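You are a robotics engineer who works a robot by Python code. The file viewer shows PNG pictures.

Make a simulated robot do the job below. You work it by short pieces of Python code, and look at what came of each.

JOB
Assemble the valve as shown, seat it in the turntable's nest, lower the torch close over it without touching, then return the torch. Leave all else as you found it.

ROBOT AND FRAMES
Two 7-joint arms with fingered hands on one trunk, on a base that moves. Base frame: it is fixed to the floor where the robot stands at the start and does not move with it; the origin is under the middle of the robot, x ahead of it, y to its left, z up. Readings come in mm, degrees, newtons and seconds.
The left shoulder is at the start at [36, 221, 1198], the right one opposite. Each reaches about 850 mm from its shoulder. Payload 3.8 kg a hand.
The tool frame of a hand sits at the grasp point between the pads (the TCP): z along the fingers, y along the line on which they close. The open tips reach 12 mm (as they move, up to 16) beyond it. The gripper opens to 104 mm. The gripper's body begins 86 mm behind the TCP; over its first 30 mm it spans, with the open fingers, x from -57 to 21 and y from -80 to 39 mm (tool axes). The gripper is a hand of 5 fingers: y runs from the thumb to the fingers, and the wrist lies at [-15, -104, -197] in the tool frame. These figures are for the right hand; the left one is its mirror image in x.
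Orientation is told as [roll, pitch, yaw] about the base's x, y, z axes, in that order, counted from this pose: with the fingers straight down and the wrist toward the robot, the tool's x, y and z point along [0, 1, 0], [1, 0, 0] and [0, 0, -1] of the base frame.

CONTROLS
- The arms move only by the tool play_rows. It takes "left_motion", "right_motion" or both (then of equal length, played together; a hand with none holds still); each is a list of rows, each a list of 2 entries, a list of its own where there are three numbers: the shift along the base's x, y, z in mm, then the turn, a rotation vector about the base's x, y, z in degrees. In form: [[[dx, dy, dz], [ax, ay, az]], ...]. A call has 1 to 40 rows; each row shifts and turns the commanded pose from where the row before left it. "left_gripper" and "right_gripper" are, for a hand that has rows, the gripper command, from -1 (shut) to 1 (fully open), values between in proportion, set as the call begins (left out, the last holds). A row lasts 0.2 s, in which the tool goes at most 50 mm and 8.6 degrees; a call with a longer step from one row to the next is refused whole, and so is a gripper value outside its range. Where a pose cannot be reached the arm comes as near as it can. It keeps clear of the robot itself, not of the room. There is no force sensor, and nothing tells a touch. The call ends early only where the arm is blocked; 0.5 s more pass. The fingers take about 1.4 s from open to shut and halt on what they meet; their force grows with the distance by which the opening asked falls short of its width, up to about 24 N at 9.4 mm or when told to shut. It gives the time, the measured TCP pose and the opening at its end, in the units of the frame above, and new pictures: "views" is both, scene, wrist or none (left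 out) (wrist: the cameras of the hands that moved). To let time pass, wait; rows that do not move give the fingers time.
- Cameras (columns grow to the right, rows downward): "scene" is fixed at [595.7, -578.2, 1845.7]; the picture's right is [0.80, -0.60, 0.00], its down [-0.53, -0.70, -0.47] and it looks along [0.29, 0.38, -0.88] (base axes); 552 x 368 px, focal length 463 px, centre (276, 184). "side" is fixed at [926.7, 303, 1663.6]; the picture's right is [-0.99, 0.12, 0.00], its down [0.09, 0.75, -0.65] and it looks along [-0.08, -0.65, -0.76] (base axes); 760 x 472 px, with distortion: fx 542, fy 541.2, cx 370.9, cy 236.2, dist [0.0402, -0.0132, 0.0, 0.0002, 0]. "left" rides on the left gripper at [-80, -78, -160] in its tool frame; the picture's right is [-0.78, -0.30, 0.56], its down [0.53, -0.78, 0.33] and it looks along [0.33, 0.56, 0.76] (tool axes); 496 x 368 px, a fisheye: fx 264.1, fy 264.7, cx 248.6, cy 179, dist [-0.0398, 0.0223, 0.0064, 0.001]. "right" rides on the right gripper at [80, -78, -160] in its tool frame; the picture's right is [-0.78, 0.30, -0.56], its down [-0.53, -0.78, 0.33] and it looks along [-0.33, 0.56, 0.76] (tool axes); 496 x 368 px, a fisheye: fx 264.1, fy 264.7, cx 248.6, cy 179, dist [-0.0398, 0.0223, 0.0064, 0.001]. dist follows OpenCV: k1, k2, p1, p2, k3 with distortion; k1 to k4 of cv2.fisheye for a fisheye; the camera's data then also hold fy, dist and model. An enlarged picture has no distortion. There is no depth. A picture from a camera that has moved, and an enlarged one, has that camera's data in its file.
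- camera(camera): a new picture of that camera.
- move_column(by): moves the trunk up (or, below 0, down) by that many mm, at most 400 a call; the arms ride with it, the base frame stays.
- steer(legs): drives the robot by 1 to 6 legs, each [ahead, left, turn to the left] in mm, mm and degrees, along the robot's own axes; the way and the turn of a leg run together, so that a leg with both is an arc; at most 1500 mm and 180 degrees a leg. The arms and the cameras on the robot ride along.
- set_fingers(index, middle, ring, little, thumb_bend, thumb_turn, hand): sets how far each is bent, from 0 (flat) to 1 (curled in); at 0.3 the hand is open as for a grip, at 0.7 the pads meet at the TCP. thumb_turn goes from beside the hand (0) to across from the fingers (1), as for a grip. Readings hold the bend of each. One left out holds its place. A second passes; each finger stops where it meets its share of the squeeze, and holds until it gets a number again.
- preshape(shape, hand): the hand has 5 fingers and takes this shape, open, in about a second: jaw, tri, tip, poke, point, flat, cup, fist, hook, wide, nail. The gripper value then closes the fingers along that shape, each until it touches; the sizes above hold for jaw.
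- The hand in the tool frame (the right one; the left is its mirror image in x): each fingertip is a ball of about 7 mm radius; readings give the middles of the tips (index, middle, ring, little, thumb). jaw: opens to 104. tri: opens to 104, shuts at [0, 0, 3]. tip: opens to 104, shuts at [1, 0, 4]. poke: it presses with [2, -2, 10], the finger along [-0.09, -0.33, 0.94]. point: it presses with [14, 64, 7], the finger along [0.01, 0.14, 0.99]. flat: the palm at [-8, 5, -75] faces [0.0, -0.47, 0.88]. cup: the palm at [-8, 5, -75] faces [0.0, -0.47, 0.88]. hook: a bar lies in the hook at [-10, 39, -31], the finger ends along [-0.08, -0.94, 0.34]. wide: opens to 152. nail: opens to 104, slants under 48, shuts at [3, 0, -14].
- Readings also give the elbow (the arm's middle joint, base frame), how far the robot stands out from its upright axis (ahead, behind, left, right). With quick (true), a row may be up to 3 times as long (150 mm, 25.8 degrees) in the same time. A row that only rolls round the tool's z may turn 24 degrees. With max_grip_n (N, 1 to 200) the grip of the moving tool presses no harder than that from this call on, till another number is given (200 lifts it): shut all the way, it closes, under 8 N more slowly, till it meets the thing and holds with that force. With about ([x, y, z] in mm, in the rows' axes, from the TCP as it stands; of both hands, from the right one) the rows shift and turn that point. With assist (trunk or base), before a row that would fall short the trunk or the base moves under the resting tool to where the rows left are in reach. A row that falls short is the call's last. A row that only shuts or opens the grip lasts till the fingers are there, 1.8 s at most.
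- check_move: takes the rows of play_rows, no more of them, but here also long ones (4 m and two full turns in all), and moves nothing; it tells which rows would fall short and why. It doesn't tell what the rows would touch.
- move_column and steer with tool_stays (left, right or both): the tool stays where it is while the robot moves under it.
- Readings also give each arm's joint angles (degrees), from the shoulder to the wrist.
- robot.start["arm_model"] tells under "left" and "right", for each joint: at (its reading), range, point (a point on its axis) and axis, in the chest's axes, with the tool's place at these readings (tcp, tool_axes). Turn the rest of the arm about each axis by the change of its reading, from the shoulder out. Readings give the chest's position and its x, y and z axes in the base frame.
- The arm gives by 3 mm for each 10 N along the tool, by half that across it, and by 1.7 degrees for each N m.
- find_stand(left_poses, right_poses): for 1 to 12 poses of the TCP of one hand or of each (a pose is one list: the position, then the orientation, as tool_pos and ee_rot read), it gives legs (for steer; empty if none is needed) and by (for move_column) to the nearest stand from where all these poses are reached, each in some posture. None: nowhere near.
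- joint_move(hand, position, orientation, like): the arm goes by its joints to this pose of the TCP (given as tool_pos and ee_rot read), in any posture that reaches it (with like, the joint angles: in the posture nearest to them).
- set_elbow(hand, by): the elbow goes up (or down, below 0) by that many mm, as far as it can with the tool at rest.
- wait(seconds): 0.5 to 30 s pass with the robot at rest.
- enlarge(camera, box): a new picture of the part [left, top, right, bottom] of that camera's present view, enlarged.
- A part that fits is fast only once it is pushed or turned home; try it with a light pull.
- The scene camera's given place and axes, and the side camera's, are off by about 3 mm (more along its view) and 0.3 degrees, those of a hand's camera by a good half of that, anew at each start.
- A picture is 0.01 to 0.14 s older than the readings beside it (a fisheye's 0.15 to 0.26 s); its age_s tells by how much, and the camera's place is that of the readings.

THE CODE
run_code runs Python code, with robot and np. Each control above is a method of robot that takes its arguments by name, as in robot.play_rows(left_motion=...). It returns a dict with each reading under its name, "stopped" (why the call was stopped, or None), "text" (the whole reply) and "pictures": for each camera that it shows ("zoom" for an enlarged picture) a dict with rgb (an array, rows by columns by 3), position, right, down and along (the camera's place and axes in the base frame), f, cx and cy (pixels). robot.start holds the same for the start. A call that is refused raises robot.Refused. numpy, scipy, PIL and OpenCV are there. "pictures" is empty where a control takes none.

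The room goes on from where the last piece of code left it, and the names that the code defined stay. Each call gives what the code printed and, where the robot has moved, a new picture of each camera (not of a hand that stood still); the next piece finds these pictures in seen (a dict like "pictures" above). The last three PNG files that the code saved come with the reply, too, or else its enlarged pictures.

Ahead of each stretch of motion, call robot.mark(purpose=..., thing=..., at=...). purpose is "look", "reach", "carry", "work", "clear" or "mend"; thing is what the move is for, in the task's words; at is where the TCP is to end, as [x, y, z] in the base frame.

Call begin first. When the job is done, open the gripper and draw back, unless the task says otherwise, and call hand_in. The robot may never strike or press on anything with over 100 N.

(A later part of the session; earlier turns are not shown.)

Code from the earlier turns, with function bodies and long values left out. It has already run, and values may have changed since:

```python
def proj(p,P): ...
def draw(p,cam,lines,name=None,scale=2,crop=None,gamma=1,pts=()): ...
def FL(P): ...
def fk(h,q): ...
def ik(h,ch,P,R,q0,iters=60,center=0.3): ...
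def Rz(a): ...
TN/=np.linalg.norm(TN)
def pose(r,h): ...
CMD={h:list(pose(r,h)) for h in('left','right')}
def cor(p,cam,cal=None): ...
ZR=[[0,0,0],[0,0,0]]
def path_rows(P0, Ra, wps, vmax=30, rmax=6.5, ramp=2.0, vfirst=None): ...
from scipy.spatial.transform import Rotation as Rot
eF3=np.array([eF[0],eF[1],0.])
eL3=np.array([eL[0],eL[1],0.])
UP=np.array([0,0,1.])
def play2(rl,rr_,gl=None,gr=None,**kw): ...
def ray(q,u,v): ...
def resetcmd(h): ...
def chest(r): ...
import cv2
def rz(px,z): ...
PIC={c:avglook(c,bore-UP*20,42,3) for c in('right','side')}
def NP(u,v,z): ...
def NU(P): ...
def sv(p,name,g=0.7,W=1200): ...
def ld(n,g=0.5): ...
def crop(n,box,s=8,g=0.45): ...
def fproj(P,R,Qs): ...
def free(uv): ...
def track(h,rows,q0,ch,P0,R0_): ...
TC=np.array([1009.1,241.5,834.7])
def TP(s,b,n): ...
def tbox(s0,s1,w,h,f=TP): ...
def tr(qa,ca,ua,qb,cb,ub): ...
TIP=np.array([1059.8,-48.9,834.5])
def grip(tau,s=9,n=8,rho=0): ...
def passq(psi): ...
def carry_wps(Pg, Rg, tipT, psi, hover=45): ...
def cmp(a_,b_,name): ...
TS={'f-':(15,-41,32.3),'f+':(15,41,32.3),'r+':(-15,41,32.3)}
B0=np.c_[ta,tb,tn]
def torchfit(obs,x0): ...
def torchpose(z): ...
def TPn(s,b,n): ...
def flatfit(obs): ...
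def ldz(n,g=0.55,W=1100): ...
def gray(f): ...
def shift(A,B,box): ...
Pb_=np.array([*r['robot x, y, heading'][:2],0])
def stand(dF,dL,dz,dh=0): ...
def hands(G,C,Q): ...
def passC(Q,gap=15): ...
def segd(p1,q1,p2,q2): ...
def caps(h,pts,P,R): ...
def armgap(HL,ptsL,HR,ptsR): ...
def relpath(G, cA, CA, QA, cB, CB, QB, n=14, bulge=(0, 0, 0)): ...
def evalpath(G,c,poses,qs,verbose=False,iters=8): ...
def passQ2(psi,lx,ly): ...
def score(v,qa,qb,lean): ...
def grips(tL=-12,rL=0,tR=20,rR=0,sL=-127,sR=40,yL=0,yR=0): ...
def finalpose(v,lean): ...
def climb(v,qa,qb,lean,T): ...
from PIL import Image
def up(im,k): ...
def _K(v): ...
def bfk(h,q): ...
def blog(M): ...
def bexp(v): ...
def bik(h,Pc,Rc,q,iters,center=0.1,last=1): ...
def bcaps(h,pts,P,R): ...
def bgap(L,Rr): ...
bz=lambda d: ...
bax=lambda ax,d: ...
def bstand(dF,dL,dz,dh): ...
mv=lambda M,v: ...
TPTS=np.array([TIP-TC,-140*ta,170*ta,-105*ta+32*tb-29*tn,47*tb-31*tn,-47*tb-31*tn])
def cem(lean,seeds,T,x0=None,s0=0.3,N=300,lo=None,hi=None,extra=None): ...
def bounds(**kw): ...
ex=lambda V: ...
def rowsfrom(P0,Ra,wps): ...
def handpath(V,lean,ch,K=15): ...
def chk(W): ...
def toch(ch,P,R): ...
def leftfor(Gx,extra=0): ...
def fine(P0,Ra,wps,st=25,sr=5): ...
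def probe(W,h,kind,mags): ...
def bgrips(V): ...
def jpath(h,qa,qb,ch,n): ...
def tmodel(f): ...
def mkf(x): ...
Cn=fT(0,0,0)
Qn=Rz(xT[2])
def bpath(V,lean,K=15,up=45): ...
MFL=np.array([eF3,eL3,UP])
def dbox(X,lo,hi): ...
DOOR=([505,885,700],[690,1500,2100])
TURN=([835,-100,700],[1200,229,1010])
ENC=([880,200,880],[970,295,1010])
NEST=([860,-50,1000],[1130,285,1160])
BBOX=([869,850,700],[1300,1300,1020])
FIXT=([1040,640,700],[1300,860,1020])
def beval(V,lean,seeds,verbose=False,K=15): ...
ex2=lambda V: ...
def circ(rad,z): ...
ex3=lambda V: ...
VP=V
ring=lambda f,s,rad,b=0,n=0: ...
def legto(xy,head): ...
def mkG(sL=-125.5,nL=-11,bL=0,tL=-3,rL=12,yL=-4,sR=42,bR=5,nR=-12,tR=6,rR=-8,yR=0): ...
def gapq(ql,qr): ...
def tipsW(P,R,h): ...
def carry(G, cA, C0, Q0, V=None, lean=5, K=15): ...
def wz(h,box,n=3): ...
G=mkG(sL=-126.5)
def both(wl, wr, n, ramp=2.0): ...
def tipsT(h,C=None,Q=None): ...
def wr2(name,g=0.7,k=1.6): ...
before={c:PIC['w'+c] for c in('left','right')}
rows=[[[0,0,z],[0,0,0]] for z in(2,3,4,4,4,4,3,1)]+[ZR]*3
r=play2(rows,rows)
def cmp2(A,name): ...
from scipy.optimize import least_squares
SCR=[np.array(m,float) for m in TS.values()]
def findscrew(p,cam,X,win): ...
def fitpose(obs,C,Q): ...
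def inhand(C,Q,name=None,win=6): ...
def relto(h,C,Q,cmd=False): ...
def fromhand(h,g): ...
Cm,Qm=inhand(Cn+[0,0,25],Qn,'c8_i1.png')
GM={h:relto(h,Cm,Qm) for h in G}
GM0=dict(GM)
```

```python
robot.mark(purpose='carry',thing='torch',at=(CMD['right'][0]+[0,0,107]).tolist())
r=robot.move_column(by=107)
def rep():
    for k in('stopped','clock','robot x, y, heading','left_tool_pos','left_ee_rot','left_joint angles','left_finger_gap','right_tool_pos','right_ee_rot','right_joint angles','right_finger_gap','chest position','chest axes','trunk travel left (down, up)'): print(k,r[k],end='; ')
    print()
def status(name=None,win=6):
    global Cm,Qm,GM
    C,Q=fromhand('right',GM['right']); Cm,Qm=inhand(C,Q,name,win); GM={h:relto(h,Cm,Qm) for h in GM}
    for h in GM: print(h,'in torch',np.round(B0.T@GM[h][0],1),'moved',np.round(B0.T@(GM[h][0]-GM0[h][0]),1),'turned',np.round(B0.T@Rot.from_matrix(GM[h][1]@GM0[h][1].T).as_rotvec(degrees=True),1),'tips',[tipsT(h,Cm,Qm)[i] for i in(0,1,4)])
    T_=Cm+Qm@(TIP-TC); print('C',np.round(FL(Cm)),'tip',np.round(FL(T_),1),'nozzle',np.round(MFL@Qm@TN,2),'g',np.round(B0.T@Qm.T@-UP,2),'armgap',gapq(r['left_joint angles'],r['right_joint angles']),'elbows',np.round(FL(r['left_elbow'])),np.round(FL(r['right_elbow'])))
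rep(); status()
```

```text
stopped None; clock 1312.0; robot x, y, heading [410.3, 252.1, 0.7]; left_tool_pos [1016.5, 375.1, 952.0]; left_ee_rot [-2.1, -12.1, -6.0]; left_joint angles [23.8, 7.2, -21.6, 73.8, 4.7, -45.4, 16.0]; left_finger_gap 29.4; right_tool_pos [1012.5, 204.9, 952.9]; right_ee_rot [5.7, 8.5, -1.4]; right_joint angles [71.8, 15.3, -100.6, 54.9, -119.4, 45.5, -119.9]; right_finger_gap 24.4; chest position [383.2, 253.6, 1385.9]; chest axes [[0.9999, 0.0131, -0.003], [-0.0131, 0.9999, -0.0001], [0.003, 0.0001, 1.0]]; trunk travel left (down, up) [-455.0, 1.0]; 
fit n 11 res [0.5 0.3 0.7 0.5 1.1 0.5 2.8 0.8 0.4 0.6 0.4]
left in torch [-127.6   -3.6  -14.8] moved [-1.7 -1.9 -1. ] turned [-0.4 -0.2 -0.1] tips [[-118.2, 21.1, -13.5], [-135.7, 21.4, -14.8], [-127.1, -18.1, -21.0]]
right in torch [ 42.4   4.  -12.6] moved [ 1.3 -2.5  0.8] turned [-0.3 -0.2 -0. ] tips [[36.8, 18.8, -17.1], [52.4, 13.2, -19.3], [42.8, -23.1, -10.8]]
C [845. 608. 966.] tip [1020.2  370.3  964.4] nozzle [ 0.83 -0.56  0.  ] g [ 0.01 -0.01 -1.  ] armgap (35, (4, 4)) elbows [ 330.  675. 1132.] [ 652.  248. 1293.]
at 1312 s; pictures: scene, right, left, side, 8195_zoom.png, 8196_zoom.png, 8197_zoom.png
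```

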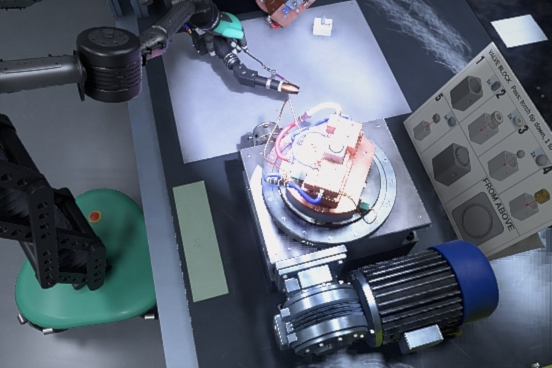

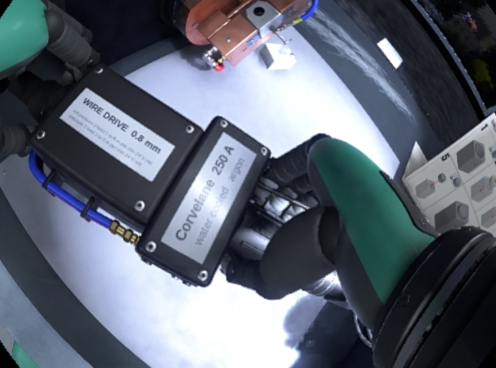

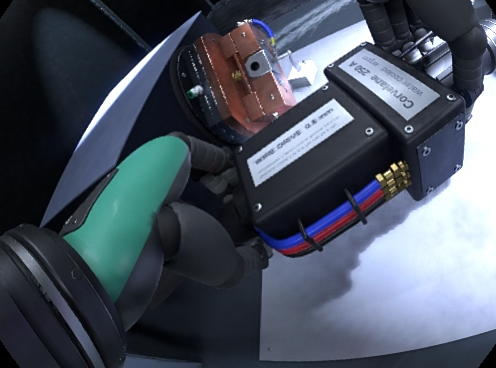

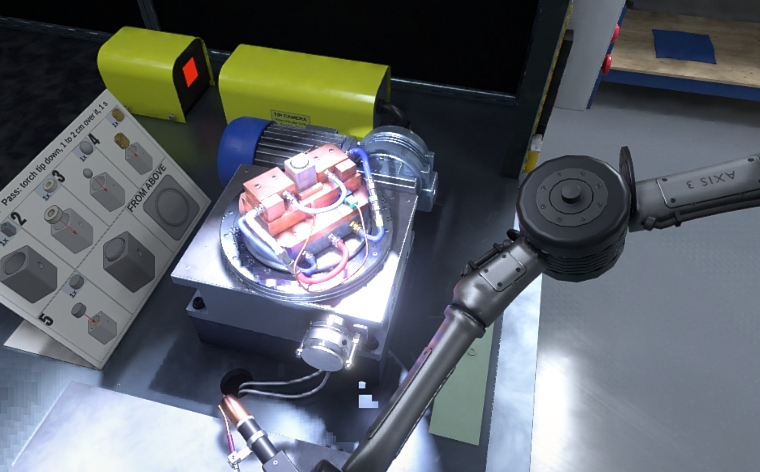

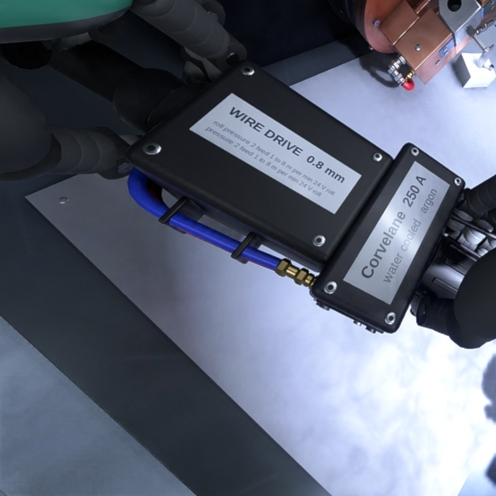

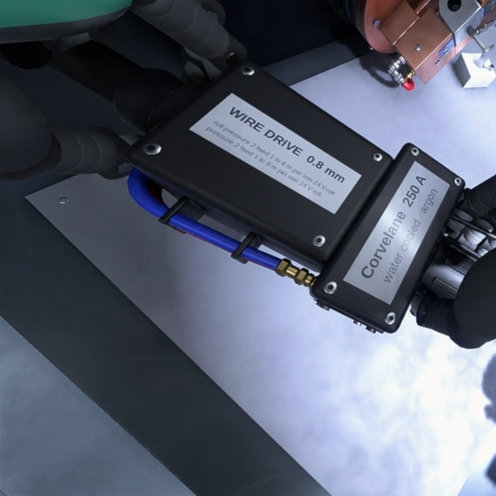

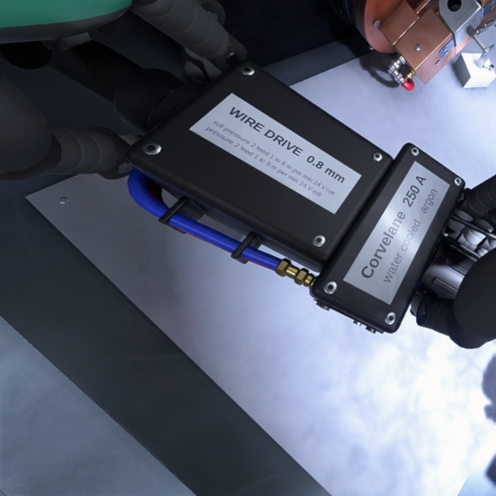

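```python
resetcmd('left'); resetcmd('right'); chA=chest(r); qL=np.array(r['left_joint angles']); qR=np.array(r['right_joint angles'])
C_l,Q_l=Cm.copy(),Qm.copy(); GC={h:relto(h,Cm,Qm,True) for h in GM}; TOR=[Cm.copy(),Qm.copy()]
XB=Pb_+VP[0]*eF3+VP[1]*eL3; HB=-21.3
def frombase(C,Q,X,Hd):
    x,y,hd=r['robot x, y, heading']; Rr=Rz(hd-Hd); return np.array([x,y,0])+Rr@(C-np.array([X[0],X[1],0])),Rr@Q
QB=passQ2(VP[3],-3.5,-3.5); CB=passC(QB,15); print('lean',np.degrees(np.arccos(-(QB@TN)[2])))
Ce,Qe=frombase(CB+[0,0,50],QB,XB,HB)
cp=carry(GC,chA,C_l,Q_l); dC=Ce-cp[-1][0]; dQ=Rot.from_matrix(Qe@cp[-1][1].T).as_rotvec(); print(np.round(dC),np.round(np.degrees(dQ),1))
cp=[(C+dC*(i+1)/15,Rot.from_rotvec(dQ*(i+1)/15).as_matrix()@Q) for i,(C,Q) in enumerate(cp)]
cp=[(C+[0,0,max(0,1-i/5)*25],Q) for i,(C,Q) in enumerate(cp)]
def tposes(C0,Q0,wps,vmax=18,rmax=4.0,ramp=3):
    rows=path_rows(C0,Q0,wps,vmax=vmax,rmax=rmax,ramp=ramp); out=[]; C,Q=C0,Q0
    for dp,dr in rows: C=C+dp; Q=Rot.from_rotvec(np.radians(dr)).as_matrix()@Q; out.append((C,Q))
    return out
def trows(poses): return {h:rowsfrom(*CMD[h],[hands(GC,C,Q)[h] for C,Q in poses]) for h in GC}
def tsim(poses,every=4):
    q={h:np.array(r[h+'_joint angles']) for h in GC}; ch=chest(r)
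    for i,(C,Q) in enumerate(poses):
        H=hands(GC,C,Q); o=''; el={}
        for h in H: q[h],err,mg,pts=ik(h,ch,*H[h],q[h],iters=10,center=0.05); el[h]=FL(pts[3]); o+=f' {h[0]} e{err:.0f} m{mg:.0f} {np.round(q[h]).astype(int)}'
        if i%every==0 or i==len(poses)-1:
            X=(C+TPTS@Q.T)@MFL.T; do=min(dbox(X,*B).min() for B in(TURN,ENC,NEST,BBOX,FIXT))
            print(i,'tip',np.round(X[0]).astype(int),o,gapq(q['left'],q['right']),'door',round(dbox(el['left'],*DOOR)-55),'obst',round(do))
    return q
TP_all=tposes(C_l,Q_l,cp); print(len(TP_all)); tsim(TP_all)
Wc={h:[hands(GC,C,Q)[h] for C,Q in cp] for h in GC}; print(chk(Wc))
```

```text
lean 4.949747468305842
[ 2. -6. -0.] [-0.1  0.7 -0. ]
48
0 tip [1019  370  964]  l e0 m31 [ 24   8 -22  75   5 -47  16] r e0 m39 [  72   16 -100   56 -119   46 -120] (36, (4, 4)) door 215 obst 89
4 tip [978 368 960]  l e0 m32 [ 32   9 -24  80   8 -70  10] r e0 m43 [  74   20  -94   61 -106   52 -124] (36, (4, 4)) door 181 obst 74
8 tip [906 372 952]  l e0 m28 [ 45   8 -26  74  12 -87   0] r e0 m46 [  74   23  -88   65  -95   58 -120] (36, (4, 4)) door 145 obst 77
12 tip [812 385 975]  l e0 m18 [ 59   6 -28  62  17 -97 -15] r e0 m49 [  75   26  -85   73  -90   62 -104] (36, (4, 4)) door 124 obst 113
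16 tip [ 723  413 1032]  l e0 m16 [ 72   4 -29  50  22 -99 -31] r e0 m51 [ 80  28 -84  85 -93  63 -78] (36, (4, 4)) door 120 obst 187
20 tip [ 665  455 1086]  l e0 m18 [ 81   3 -28  44  27 -97 -47] r e0 m49 [  87   27  -85   93 -103   66  -50] (36, (4, 4)) door 121 obst 249
24 tip [ 640  501 1118]  l e0 m20 [ 87   2 -27  43  31 -95 -60] r e0 m43 [  94   22  -86   96 -114   72  -28] (36, (4, 4)) door 122 obst 294
28 tip [ 644  548 1134]  l e0 m23 [ 90   2 -25  46  35 -92 -70] r e0 m36 [  98   17  -87   96 -125   79  -11] (36, (4, 4)) door 123 obst 336
32 tip [ 673  592 1144]  l e0 m24 [ 93   1 -24  50  38 -89 -80] r e0 m30 [ 102   12  -90   93 -134   85    1] (36, (4, 4)) door 127 obst 347
36 tip [ 722  632 1156]  l e0 m23 [ 94   0 -24  53  41 -85 -90] r e0 m21 [ 103    8  -92   89 -143   91   12] (19, (1, 2)) door 134 obst 296
40 tip [ 787  663 1176]  l e0 m20 [  96   -3  -24   53   44  -80 -101] r e0 m13 [ 104    5  -95   82 -151   94   21] (18, (1, 2)) door 149 obst 257
44 tip [ 859  679 1206]  l e0 m13 [ 101  -10  -26   46   47  -74 -114] r e0 m7 [ 104    5  -95   75 -157   96   30] (36, (4, 4)) door 183 obst 253
47 tip [ 887  679 1220]  l e0 m10 [ 105  -13  -27   39   48  -72 -120] r e0 m6 [ 104    5  -95   72 -158   97   33] (36, (4, 4)) door 203 obst 252
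['every row is in reach']
at 1312 s; pictures: scene, side
```

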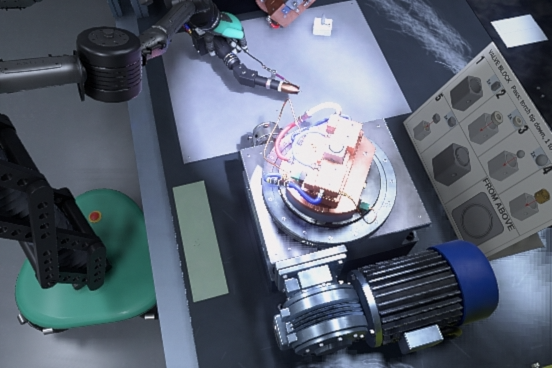

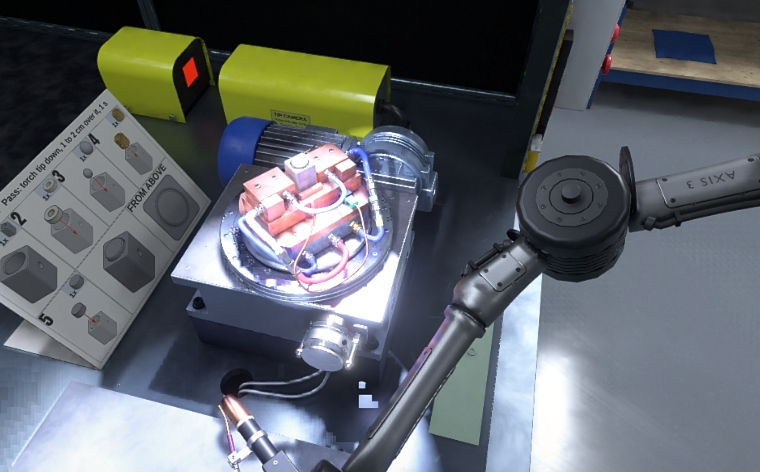

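```python
def swivel(h,q,ch,dz):
    q=np.array(q,float); p0,R0_,pts,axs=fk(h,q); z0=pts[3][2]; P=ch[0]+ch[1]@p0; R=ch[1]@R0_
    for i in range(400):
        p,Rr,pts,axs=fk(h,q); J=np.r_[np.cross(axs,p-pts).T,200*axs.T]; nv=np.linalg.svd(J)[2][-1]; e=z0+dz-pts[3][2]
        if abs(e)<1: break
        dzq=sum(nv[j]*np.cross(axs[j],pts[3]-pts[j])[2] for j in range(3)); q=q+np.sign(dzq*e)*nv*0.7; q,_,_,_=ik(h,ch,P,R,q,iters=2)
    return q
def tsum(poses,q):
    q=dict(q); ch=chest(r); mm={'left':99,'right':99}; gm=999; dm=999; me=0
    for C,Q in poses:
        H=hands(GC,C,Q)
        for h in H:
            q[h],err,mg,pts=ik(h,ch,*H[h],q[h],iters=4); mm[h]=min(mm[h],mg); me=max(me,err)
            if h=='left': dm=min(dm,dbox(FL(pts[3]),*DOOR)-55)
        l=bfk('left',q['left'][None]); r_=bfk('right',q['right'][None]); g=bgap(bcaps('left',l[2],l[0],l[1]),bcaps('right',r_[2],r_[0],r_[1]))[0]; g[4,4]=999; gm=min(gm,g.min())
    return f"err {me:.1f} mL {mm['left']:.0f} mR {mm['right']:.0f} gap {gm:.0f} door {dm:.0f} end {np.round(q['left']).astype(int)} {np.round(q['right']).astype(int)}"
for dl in(0,30,50,70,90):
    for dr in(0,25,50):
        q={'left':swivel('left',qL,chA,dl),'right':swivel('right',qR,chA,dr)}; print(dl,dr,round(q['left'][2]),round(q['right'][2]),tsum(TP_all,q))
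```

```text
0 0 -22 -101 err 0.0 mL 10 mR 6 gap 15 door 120 end [ 105  -13  -27   39   48  -72 -120] [ 104    5  -95   72 -158   97   33]
0 25 -22 -114 err 0.0 mL 10 mR 23 gap 15 door 120 end [ 105  -13  -27   39   48  -72 -120] [ 116    2 -112   72 -141   91   43]
0 50 -22 -128 err 0.0 mL 10 mR 12 gap 15 door 120 end [ 105  -13  -27   39   48  -72 -120] [ 131   -8 -135   72 -117   78   53]
30 0 -43 -101 err 0.0 mL 14 mR 6 gap 37 door 91 end [ 108   -9  -41   39   62  -68 -117] [ 104    5  -95   72 -158   97   33]
30 25 -43 -114 err 0.0 mL 14 mR 23 gap 37 door 91 end [ 108   -9  -41   39   62  -68 -117] [ 116    2 -112   72 -141   91   43]
30 50 -43 -128 err 0.0 mL 14 mR 12 gap 37 door 91 end [ 108   -9  -41   39   62  -68 -117] [ 131   -8 -135   72 -117   78   53]
50 0 -54 -101 err 0.0 mL 16 mR 6 gap 47 door 81 end [ 110   -7  -47   39   68  -66 -116] [ 104    5  -95   72 -158   97   33]
50 25 -54 -114 err 0.0 mL 16 mR 23 gap 47 door 81 end [ 110   -7  -47   39   68  -66 -116] [ 116    2 -112   72 -141   91   43]
50 50 -54 -128 err 0.0 mL 16 mR 12 gap 47 door 81 end [ 110   -7  -47   39   68  -66 -116] [ 131   -8 -135   72 -117   78   53]
70 0 -64 -101 err 0.0 mL 18 mR 6 gap 56 door 73 end [ 111   -5  -53   39   74  -64 -116] [ 104    5  -95   72 -158   97   33]
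70 25 -64 -114 err 0.0 mL 18 mR 23 gap 56 door 73 end [ 111   -5  -53   39   74  -64 -116] [ 116    2 -112   72 -141   91   43]
70 50 -64 -128 err 0.0 mL 18 mR 12 gap 56 door 73 end [ 111   -5  -53   39   74  -64 -116] [ 131   -8 -135   72 -117   78   53]
90 0 -73 -101 err 0.0 mL 19 mR 6 gap 64 door 68 end [ 113   -4  -58   39   79  -62 -115] [ 104    5  -95   72 -158   97   33]
90 25 -73 -114 err 0.0 mL 19 mR 23 gap 64 door 68 end [ 113   -4  -58   39   79  -62 -115] [ 116    2 -112   72 -141   91   43]
90 50 -73 -128 err 0.0 mL 19 mR 12 gap 61 door 68 end [ 113   -4  -58   39   79  -62 -115] [ 131   -8 -135   72 -117   78   53]
at 1312 s; pictures: none, as the robot has not moved
```

```python
robot.mark(purpose='carry',thing='torch',at=hands(GC,CB,QB)['right'][0].tolist())
r=robot.set_elbow(hand='left',by=70); print(r['stopped'],r['left_tool_pos'],r['left_ee_rot'],r['left_joint angles'],r['left_finger_gap'])
r=robot.set_elbow(hand='right',by=25); print(r['stopped'],r['right_tool_pos'],r['right_ee_rot'],r['right_joint angles'],r['right_finger_gap'])
print({h:np.round(pose(r,h)[0]-CMD[h][0],1) for h in GC},r['chest position'])
print(tsum(TP_all,{h:np.array(r[h+'_joint angles']) for h in GC}))
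before={c:PIC['w'+c] for c in('left','right')}; REF=before
wr2('c8_w4.png'); cmp2(REF,'c8_c4.png')
```

```text
None [1016.5, 373.2, 953.8] [-2.1, -12.1, -5.9] [42.3, 27.7, -61.2, 74.3, 14.8, -41.5, 51.1] 29.1
None [1015.2, 205.5, 954.1] [5.8, 8.4, -1.5] [72.3, 15.4, -101.0, 55.2, -119.1, 45.5, -119.5] 23.5
{'left': array([ 1.5, -1.7,  0.5]), 'right': array([2.7, 0.6, 1.2])} [382.8, 253.9, 1383.7]
err 0.0 mL 17 mR 6 gap 53 door 75 end [ 111   -6  -51   38   72  -64 -116] [ 105    5  -96   72 -158   96   34]
at 1315 s; pictures: scene, side, c8_w4.png, c8_c4.png
```

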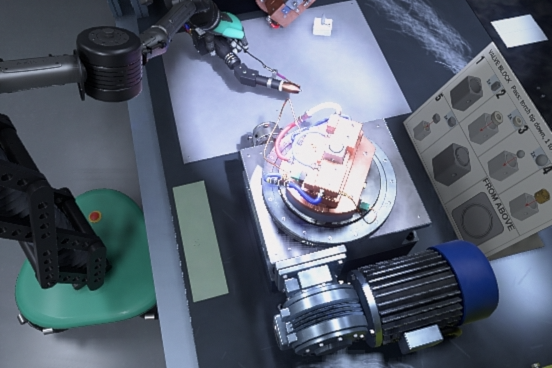

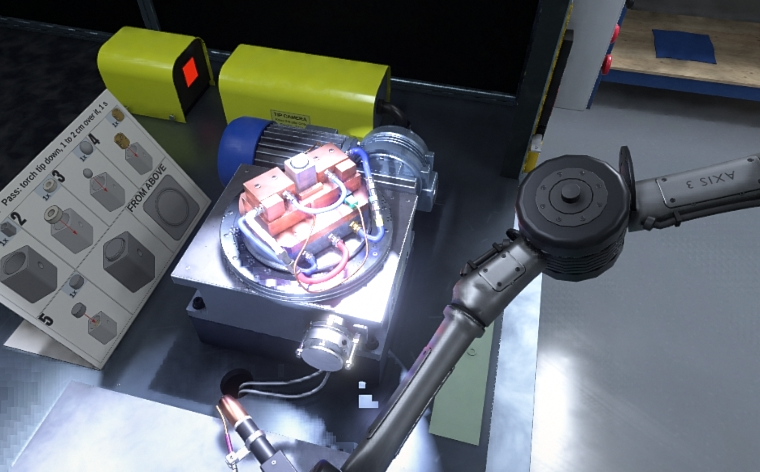

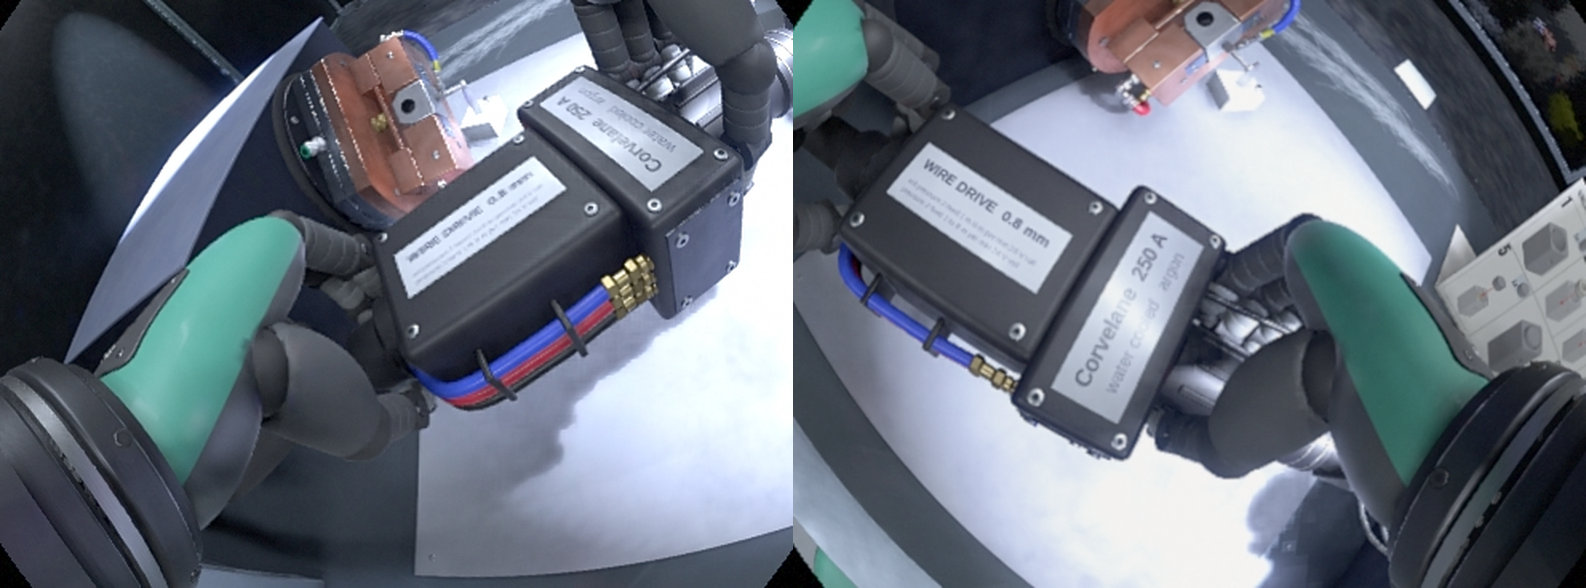

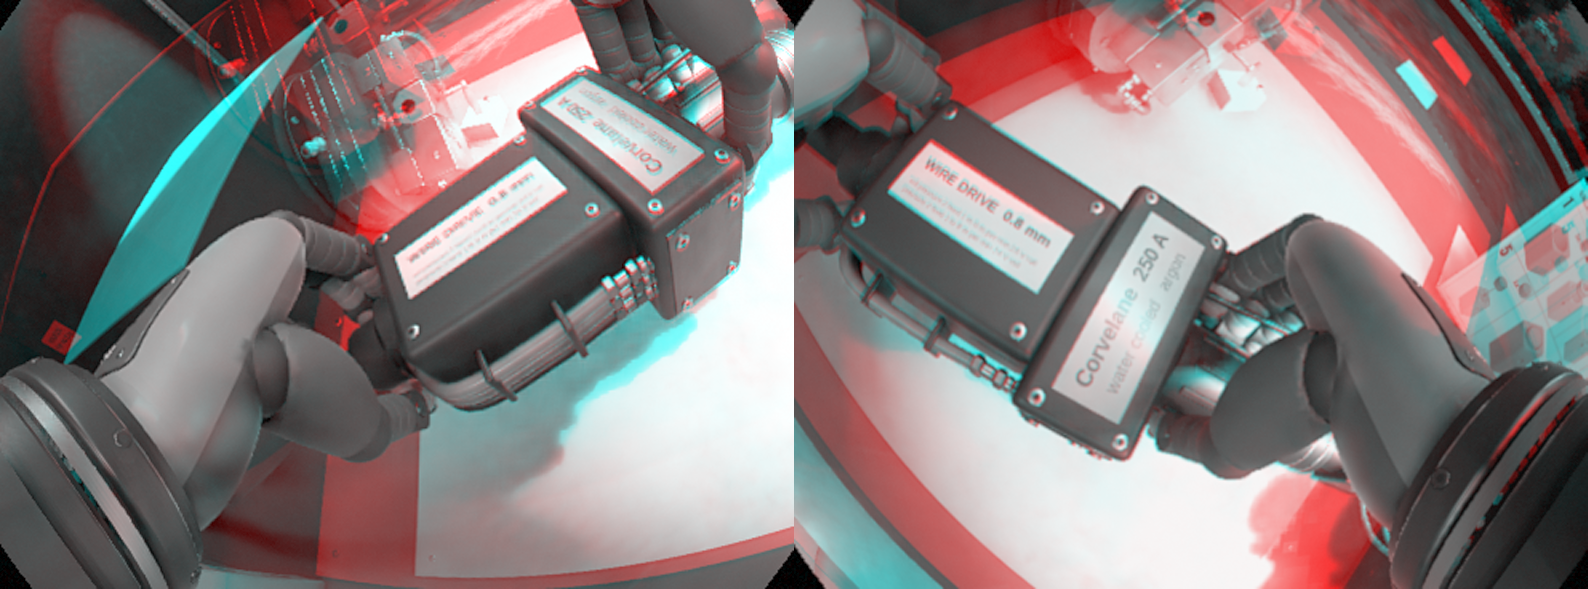

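```python
def tmove(wps,**kw):
    global r
    poses=tposes(TOR[0],TOR[1],wps,**kw); rows=trows(poses); print('rows',len(poses))
    c=robot.check_move(left_motion=rows['left'],right_motion=rows['right'])['text']
    if 'every row is in reach' not in c: print(c); return False
    r=play2(rows['left'],rows['right']); TOR[0],TOR[1]=poses[-1]
    if r['stopped'] or 'short' in r['text']: print(r['text'])
    print(r['left_joint angles'],r['right_joint angles']); return True
print(chk({h:[hands(GC,C,Q)[h] for C,Q in cp] for h in GC}))
tmove(cp[:8]); status(); wr2('c8_w5.png'); cmp2(REF,'c8_c5.png')
```

```text
['every row is in reach']
rows 27
left cmd [1076.   399.7 1363.9] [ 29.3  19.7 -65. ] read [1079.5, 397.0, 1363.6] [29.3, 19.9, -65.2] gap 27.8
right cmd [ 938.3  354.7 1274.6] [ 45.2  33.9 -47.5] read [942.4, 355.8, 1275.0] [44.7, 34.0, -47.9] gap 23.5
t 1320.9 stopped None
[96.3, 10.1, -57.2, 41.1, 61.3, -86.2, -54.1] [93.9, 21.2, -85.3, 95.2, -114.6, 73.0, -27.1]
fit n 11 res [0.3 0.6 0.6 0.3 0.5 0.4 0.7 0.6 0.3 0.4 0.2]
left in torch [-127.4   -3.7  -17.9] moved [-1.4 -2.  -4.1] turned [-4.6 -1.2 -0.4] tips [[-117.3, 20.3, -17.8], [-132.8, 19.4, -19.2], [-127.3, -15.2, -22.3]]
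right in torch [ 40.9   1.1 -14.8] moved [-0.3 -5.4 -1.3] turned [-4.3 -1.6 -0.3] tips [[33.9, 14.4, -20.6], [51.0, 11.5, -22.0], [41.6, -21.4, -11.2]]
C [ 767.  694. 1308.] tip [ 643.1  502.2 1121.2] nozzle [-0.1  -0.73 -0.67] g [ 0.53  0.42 -0.74] armgap (31, (4, 4)) elbows [ 463.  731. 1432.] [ 670.  226. 1405.]
at 1324 s; pictures: scene, right, left, side, c8_w5.png, c8_c5.png
```

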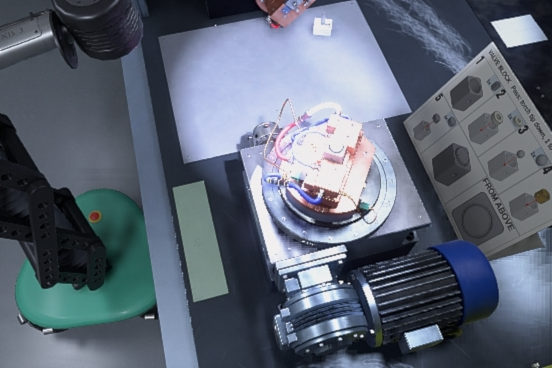

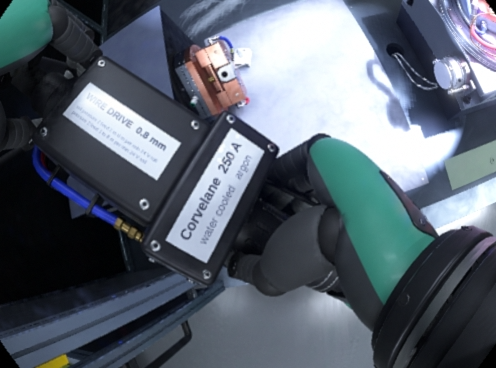

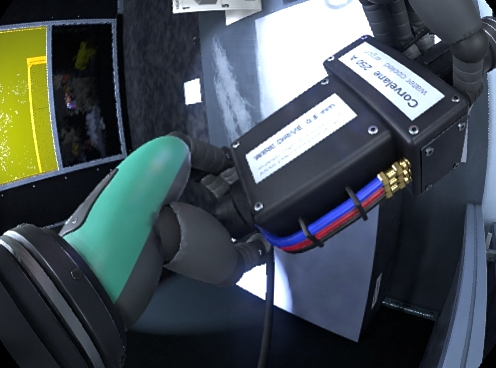

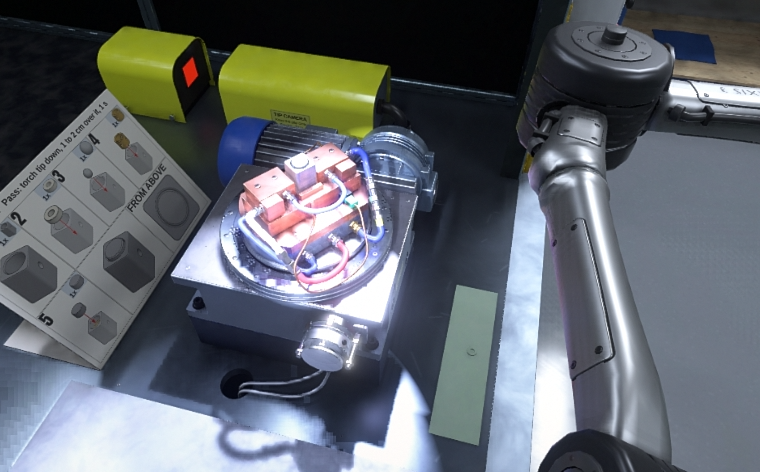

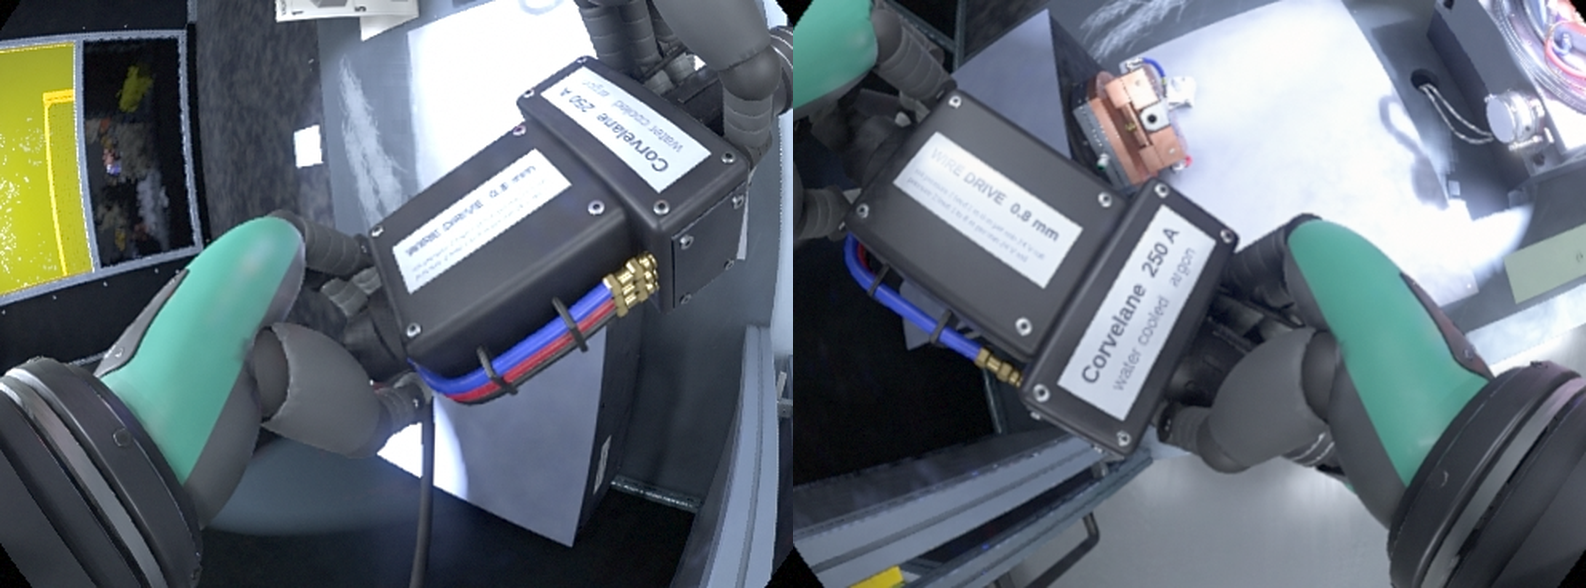

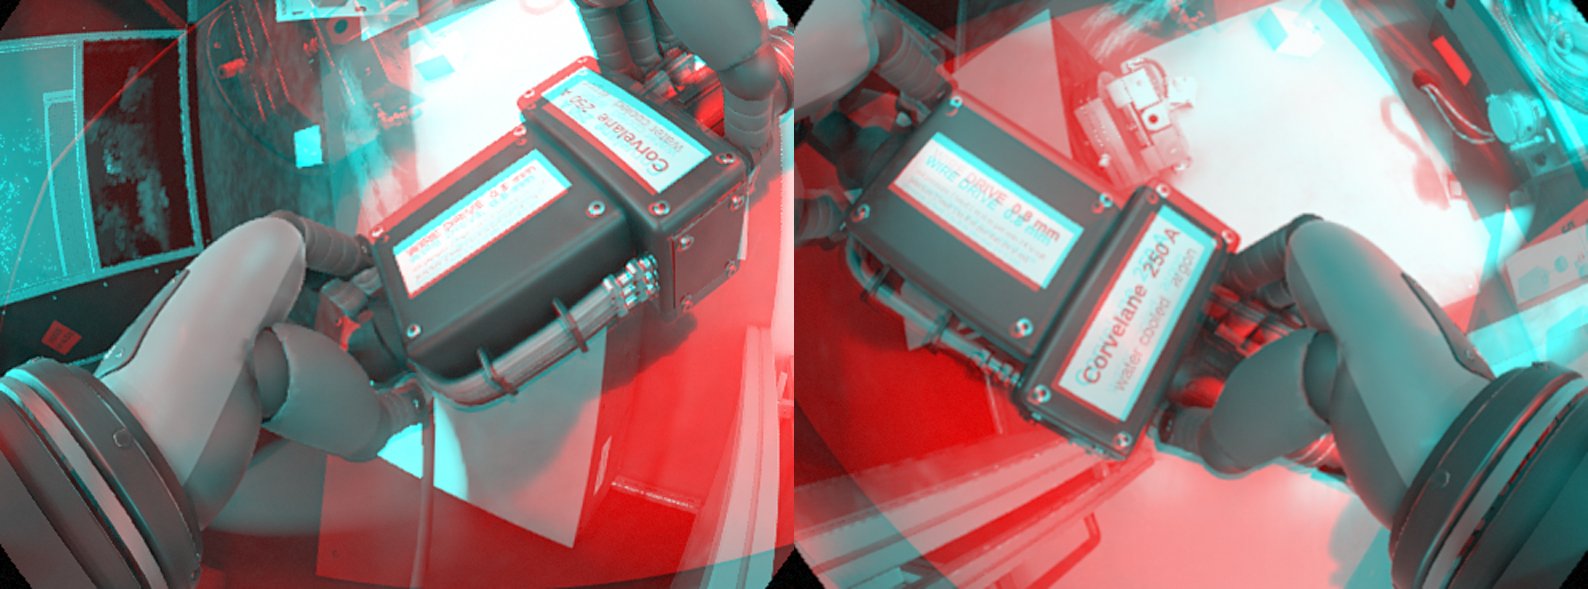

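```python
ps_=tposes(TOR[0],TOR[1],cp[8:]); tsim(ps_,3); print(chk({h:[hands(GC,C,Q)[h] for C,Q in cp[8:]] for h in GC}))
qn={h:np.array(r[h+'_joint angles']) for h in GC}
for dr in(0,20,40): print(dr,tsum(ps_,{'left':qn['left'],'right':swivel('right',qn['right'],chest(r),dr)}))
# where the nozzle would point at the end with the present in-hand pose
He=hands(GC,*cp[-1]); Qx=He['right'][1]@GM['right'][1].T; print('nozzle at end',np.round(Qx@TN,3),'lean',np.degrees(np.arccos(-(Qx@TN)[2])))
```

```text
0 tip [ 639  506 1120]  l e0 m29 [ 96  11 -57  43  61 -86 -54] r e0 m42 [  94   22  -85   96 -116   73  -26] (36, (4, 4)) door 98 obst 299
3 tip [ 641  534 1130]  l e0 m31 [ 98  11 -55  44  63 -84 -60] r e0 m38 [  97   19  -86   96 -122   77  -16] (36, (4, 4)) door 98 obst 324
6 tip [ 655  569 1139]  l e0 m34 [100  12 -53  47  65 -81 -68] r e0 m33 [ 100   14  -88   95 -129   82   -6] (36, (4, 4)) door 99 obst 350
9 tip [ 682  601 1146]  l e0 m34 [102  11 -52  50  66 -78 -75] r e0 m27 [ 102   11  -90   92 -137   87    3] (36, (4, 4)) door 100 obst 336
12 tip [ 720  631 1156]  l e0 m33 [103  10 -51  52  67 -75 -83] r e0 m21 [ 103    8  -92   88 -143   90   11] (36, (4, 4)) door 104 obst 297
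15 tip [ 768  656 1169]  l e0 m31 [104   8 -50  53  68 -71 -91] r e0 m14 [ 104    6  -94   83 -150   93   18] (36, (4, 4)) door 114 obst 265
18 tip [ 822  674 1190]  l e0 m27 [ 106    4  -50   50   69  -68 -101] r e0 m9 [ 104    5  -95   78 -155   95   25] (36, (4, 4)) door 133 obst 249
21 tip [ 874  680 1214]  l e0 m19 [ 110   -4  -50   41   71  -65 -113] r e0 m6 [ 104    5  -95   73 -158   96   31] (36, (4, 4)) door 171 obst 255
23 tip [ 887  679 1220]  l e0 m17 [ 111   -6  -50   38   71  -64 -116] r e0 m5 [ 104    5  -95   71 -159   96   33] (36, (4, 4)) door 184 obst 252
['every row is in reach']
0 err 0.0 mL 17 mR 5 gap 52 door 98 end [ 111   -6  -50   38   71  -64 -116] [ 104    5  -95   71 -159   96   33]
20 err 0.0 mL 17 mR 11 gap 52 door 98 end [ 111   -6  -50   38   71  -64 -116] [ 107    5 -100   71 -153   95   36]
40 err 0.0 mL 17 mR 17 gap 52 door 98 end [ 111   -6  -50   38   71  -64 -116] [ 111    4 -106   71 -147   93   39]
nozzle at end [ 0.04 -0.07 -1.  ] lean 4.408051667609098
at 1325 s; pictures: scene, side
```

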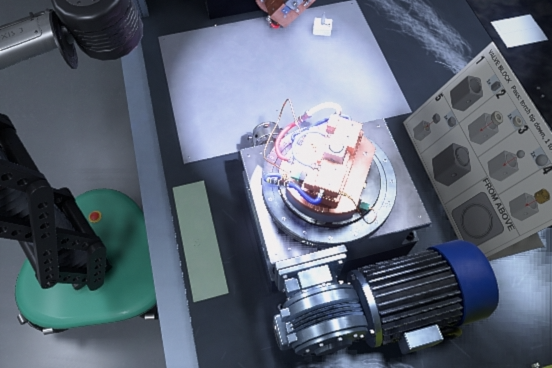

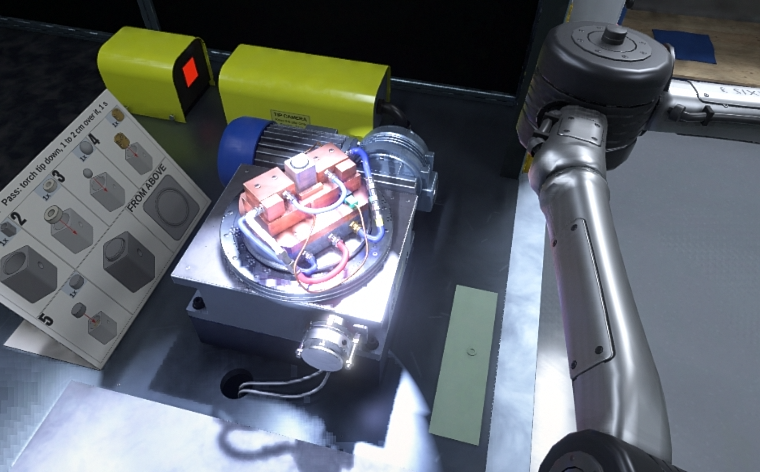

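```python
tmove(cp[8:12]); status(); wr2('c8_w6.png'); cmp2(REF,'c8_c6.png')
```

```text
rows 16
left cmd [1078.   295.6 1547. ] [ 63.3  19.4 -91.4] read [1081.4, 294.6, 1547.2] [63.9, 19.8, -91.4] gap 23.9
right cmd [1010.2  335.8 1396.1] [ 79.3  22.3 -69.1] read [1013.8, 336.4, 1396.7] [78.9, 22.2, -69.6] gap 23.0
t 1329.1 stopped None
[103.5, 9.5, -50.6, 51.7, 67.2, -73.1, -86.2] [103.6, 6.5, -92.8, 85.8, -144.9, 91.6, 13.0]
fit n 11 res [1.5 0.4 0.9 1.3 2.6 0.7 0.9 0.7 0.4 1.  0.6]
left in torch [-132.1   -7.7  -20.8] moved [-6.1 -6.  -6.9] turned [-8.2 -1.5 -0.5] tips [[-122.9, 16.2, -22.0], [-140.2, 6.7, -22.7], [-131.0, -16.2, -21.2]]
right in torch [ 37.9  -1.5 -14.3] moved [-3.3 -8.  -0.8] turned [-7.4 -2.3 -0.1] tips [[32.6, 10.7, -20.8], [47.8, 6.8, -20.5], [38.5, -23.8, -10.5]]
C [ 820.  678. 1434.] tip [ 733.3  635.  1156.1] nozzle [-0.11 -0.42 -0.9 ] g [ 0.89  0.33 -0.33] armgap (32, (4, 4)) elbows [ 455.  727. 1470.] [ 643.  296. 1451.]
at 1331 s; pictures: scene, right, left, side, c8_w6.png, c8_c6.png
```

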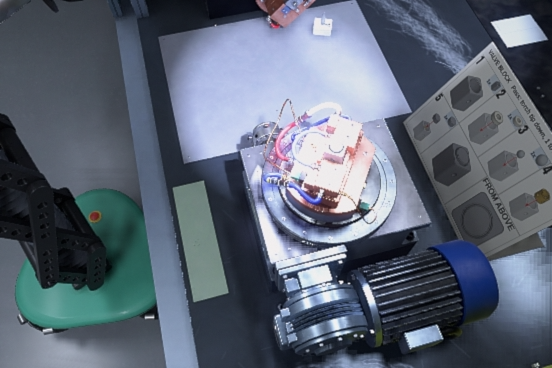

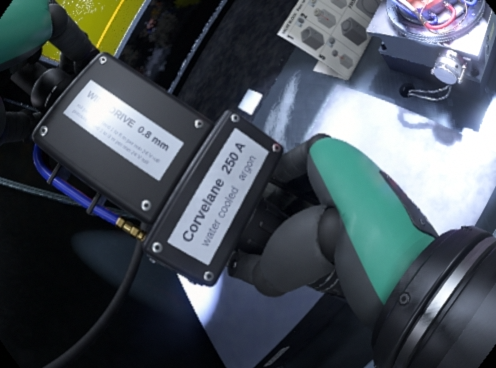

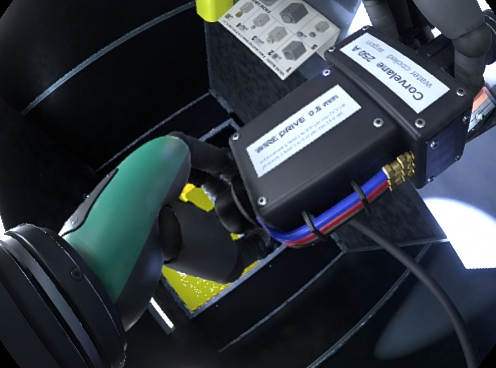

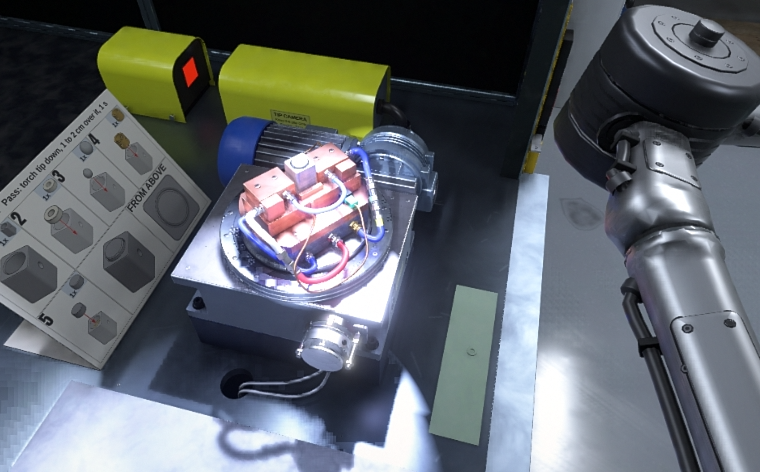

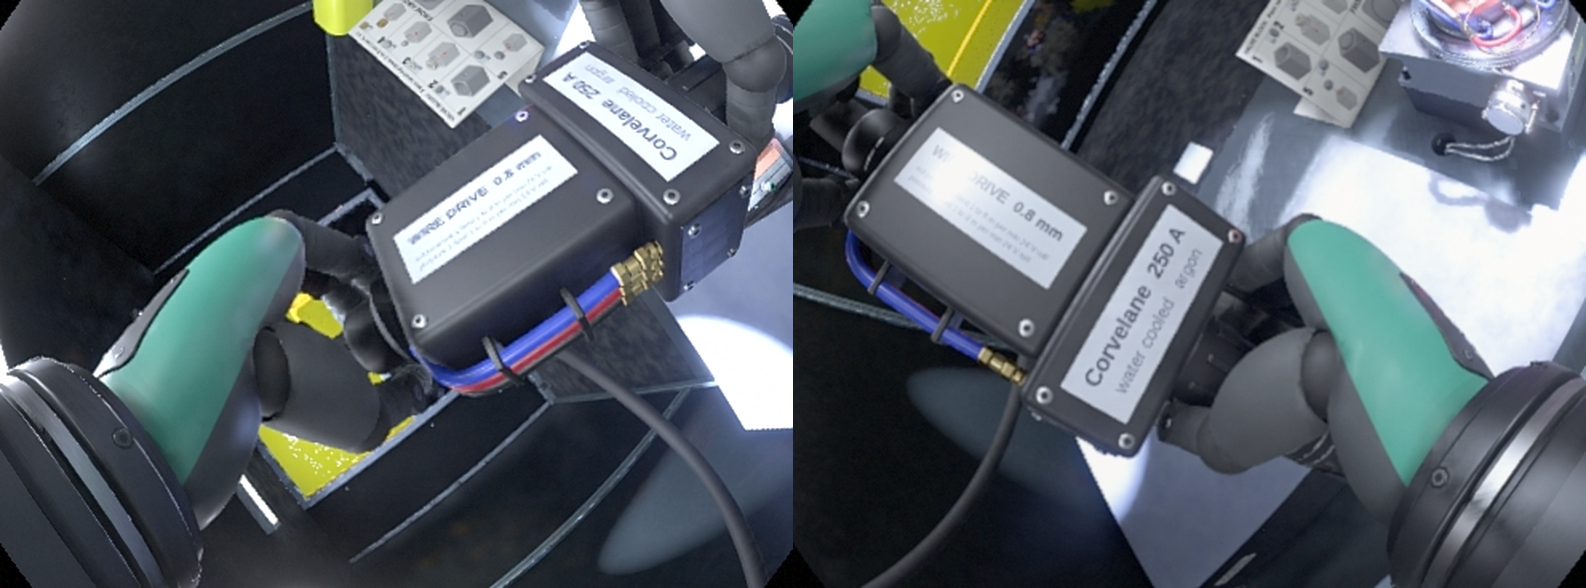

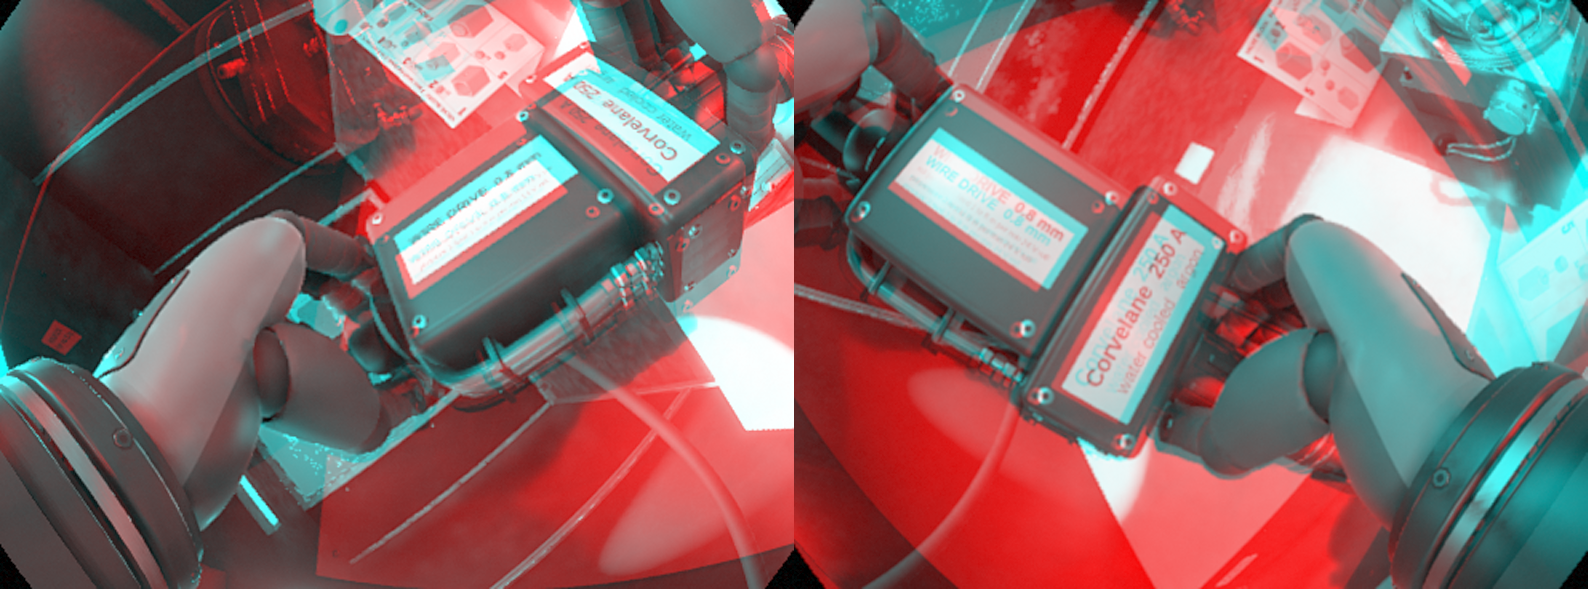

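```python
print(r['left_fingertips'],r['left_bend'],r['right_fingertips'],r['right_bend'])
# true torch pose relative to the commanded one
def rel(): return TOR[1].T@(Cm-TOR[0]),TOR[1].T@Qm
def real(C,Q): d,Rr=rel(); return C+Q@d,Q@Rr
def cmdfor(Cr,Qr): d,Rr=rel(); Q=Qr@Rr.T; return Cr-Q@d,Q
Cx,Qx=real(*cp[-1]); print('nozzle',np.round(Qx@TN,3),'lean',np.degrees(np.arccos(-(Qx@TN)[2])),'tip',np.round(FL(Cx+Qx@(TIP-TC))),'planned',np.round(FL(Ce+Qe@(TIP-TC))),np.round(Qe@TN,3))
pz=wz('right',[0,20,130,150],3); sv(pz,'c8_z1.png',0.45,900)
pz2=wz('left',[165,150,295,280],3); sv(pz2,'c8_z2.png',0.45,900)
```

```text
[[-8.0, 24.1, 3.4], [8.9, 13.9, 2.2], [24.8, -4.3, -65.4], [37.4, -4.6, -69.6], [-1.4, -8.5, 0.0]] [0.58, 0.66, 1.0, 1.0, 0.63, 1.0] [[4.7, 13.7, 3.1], [-10.4, 9.4, 3.1], [-28.0, 15.2, -0.8], [-42.7, 44.8, -14.0], [-0.1, -22.5, 2.7]] [0.66, 0.69, 0.65, 0.43, 0.58, 1.0]
nozzle [ 0.   -0.06 -1.  ] lean 3.438819164696978 tip [ 885.  677. 1215.] planned [ 887.  679. 1220.] [ 0.06 -0.07 -1.  ]
at 1331 s; pictures: c8_z1.png, c8_z2.png
```

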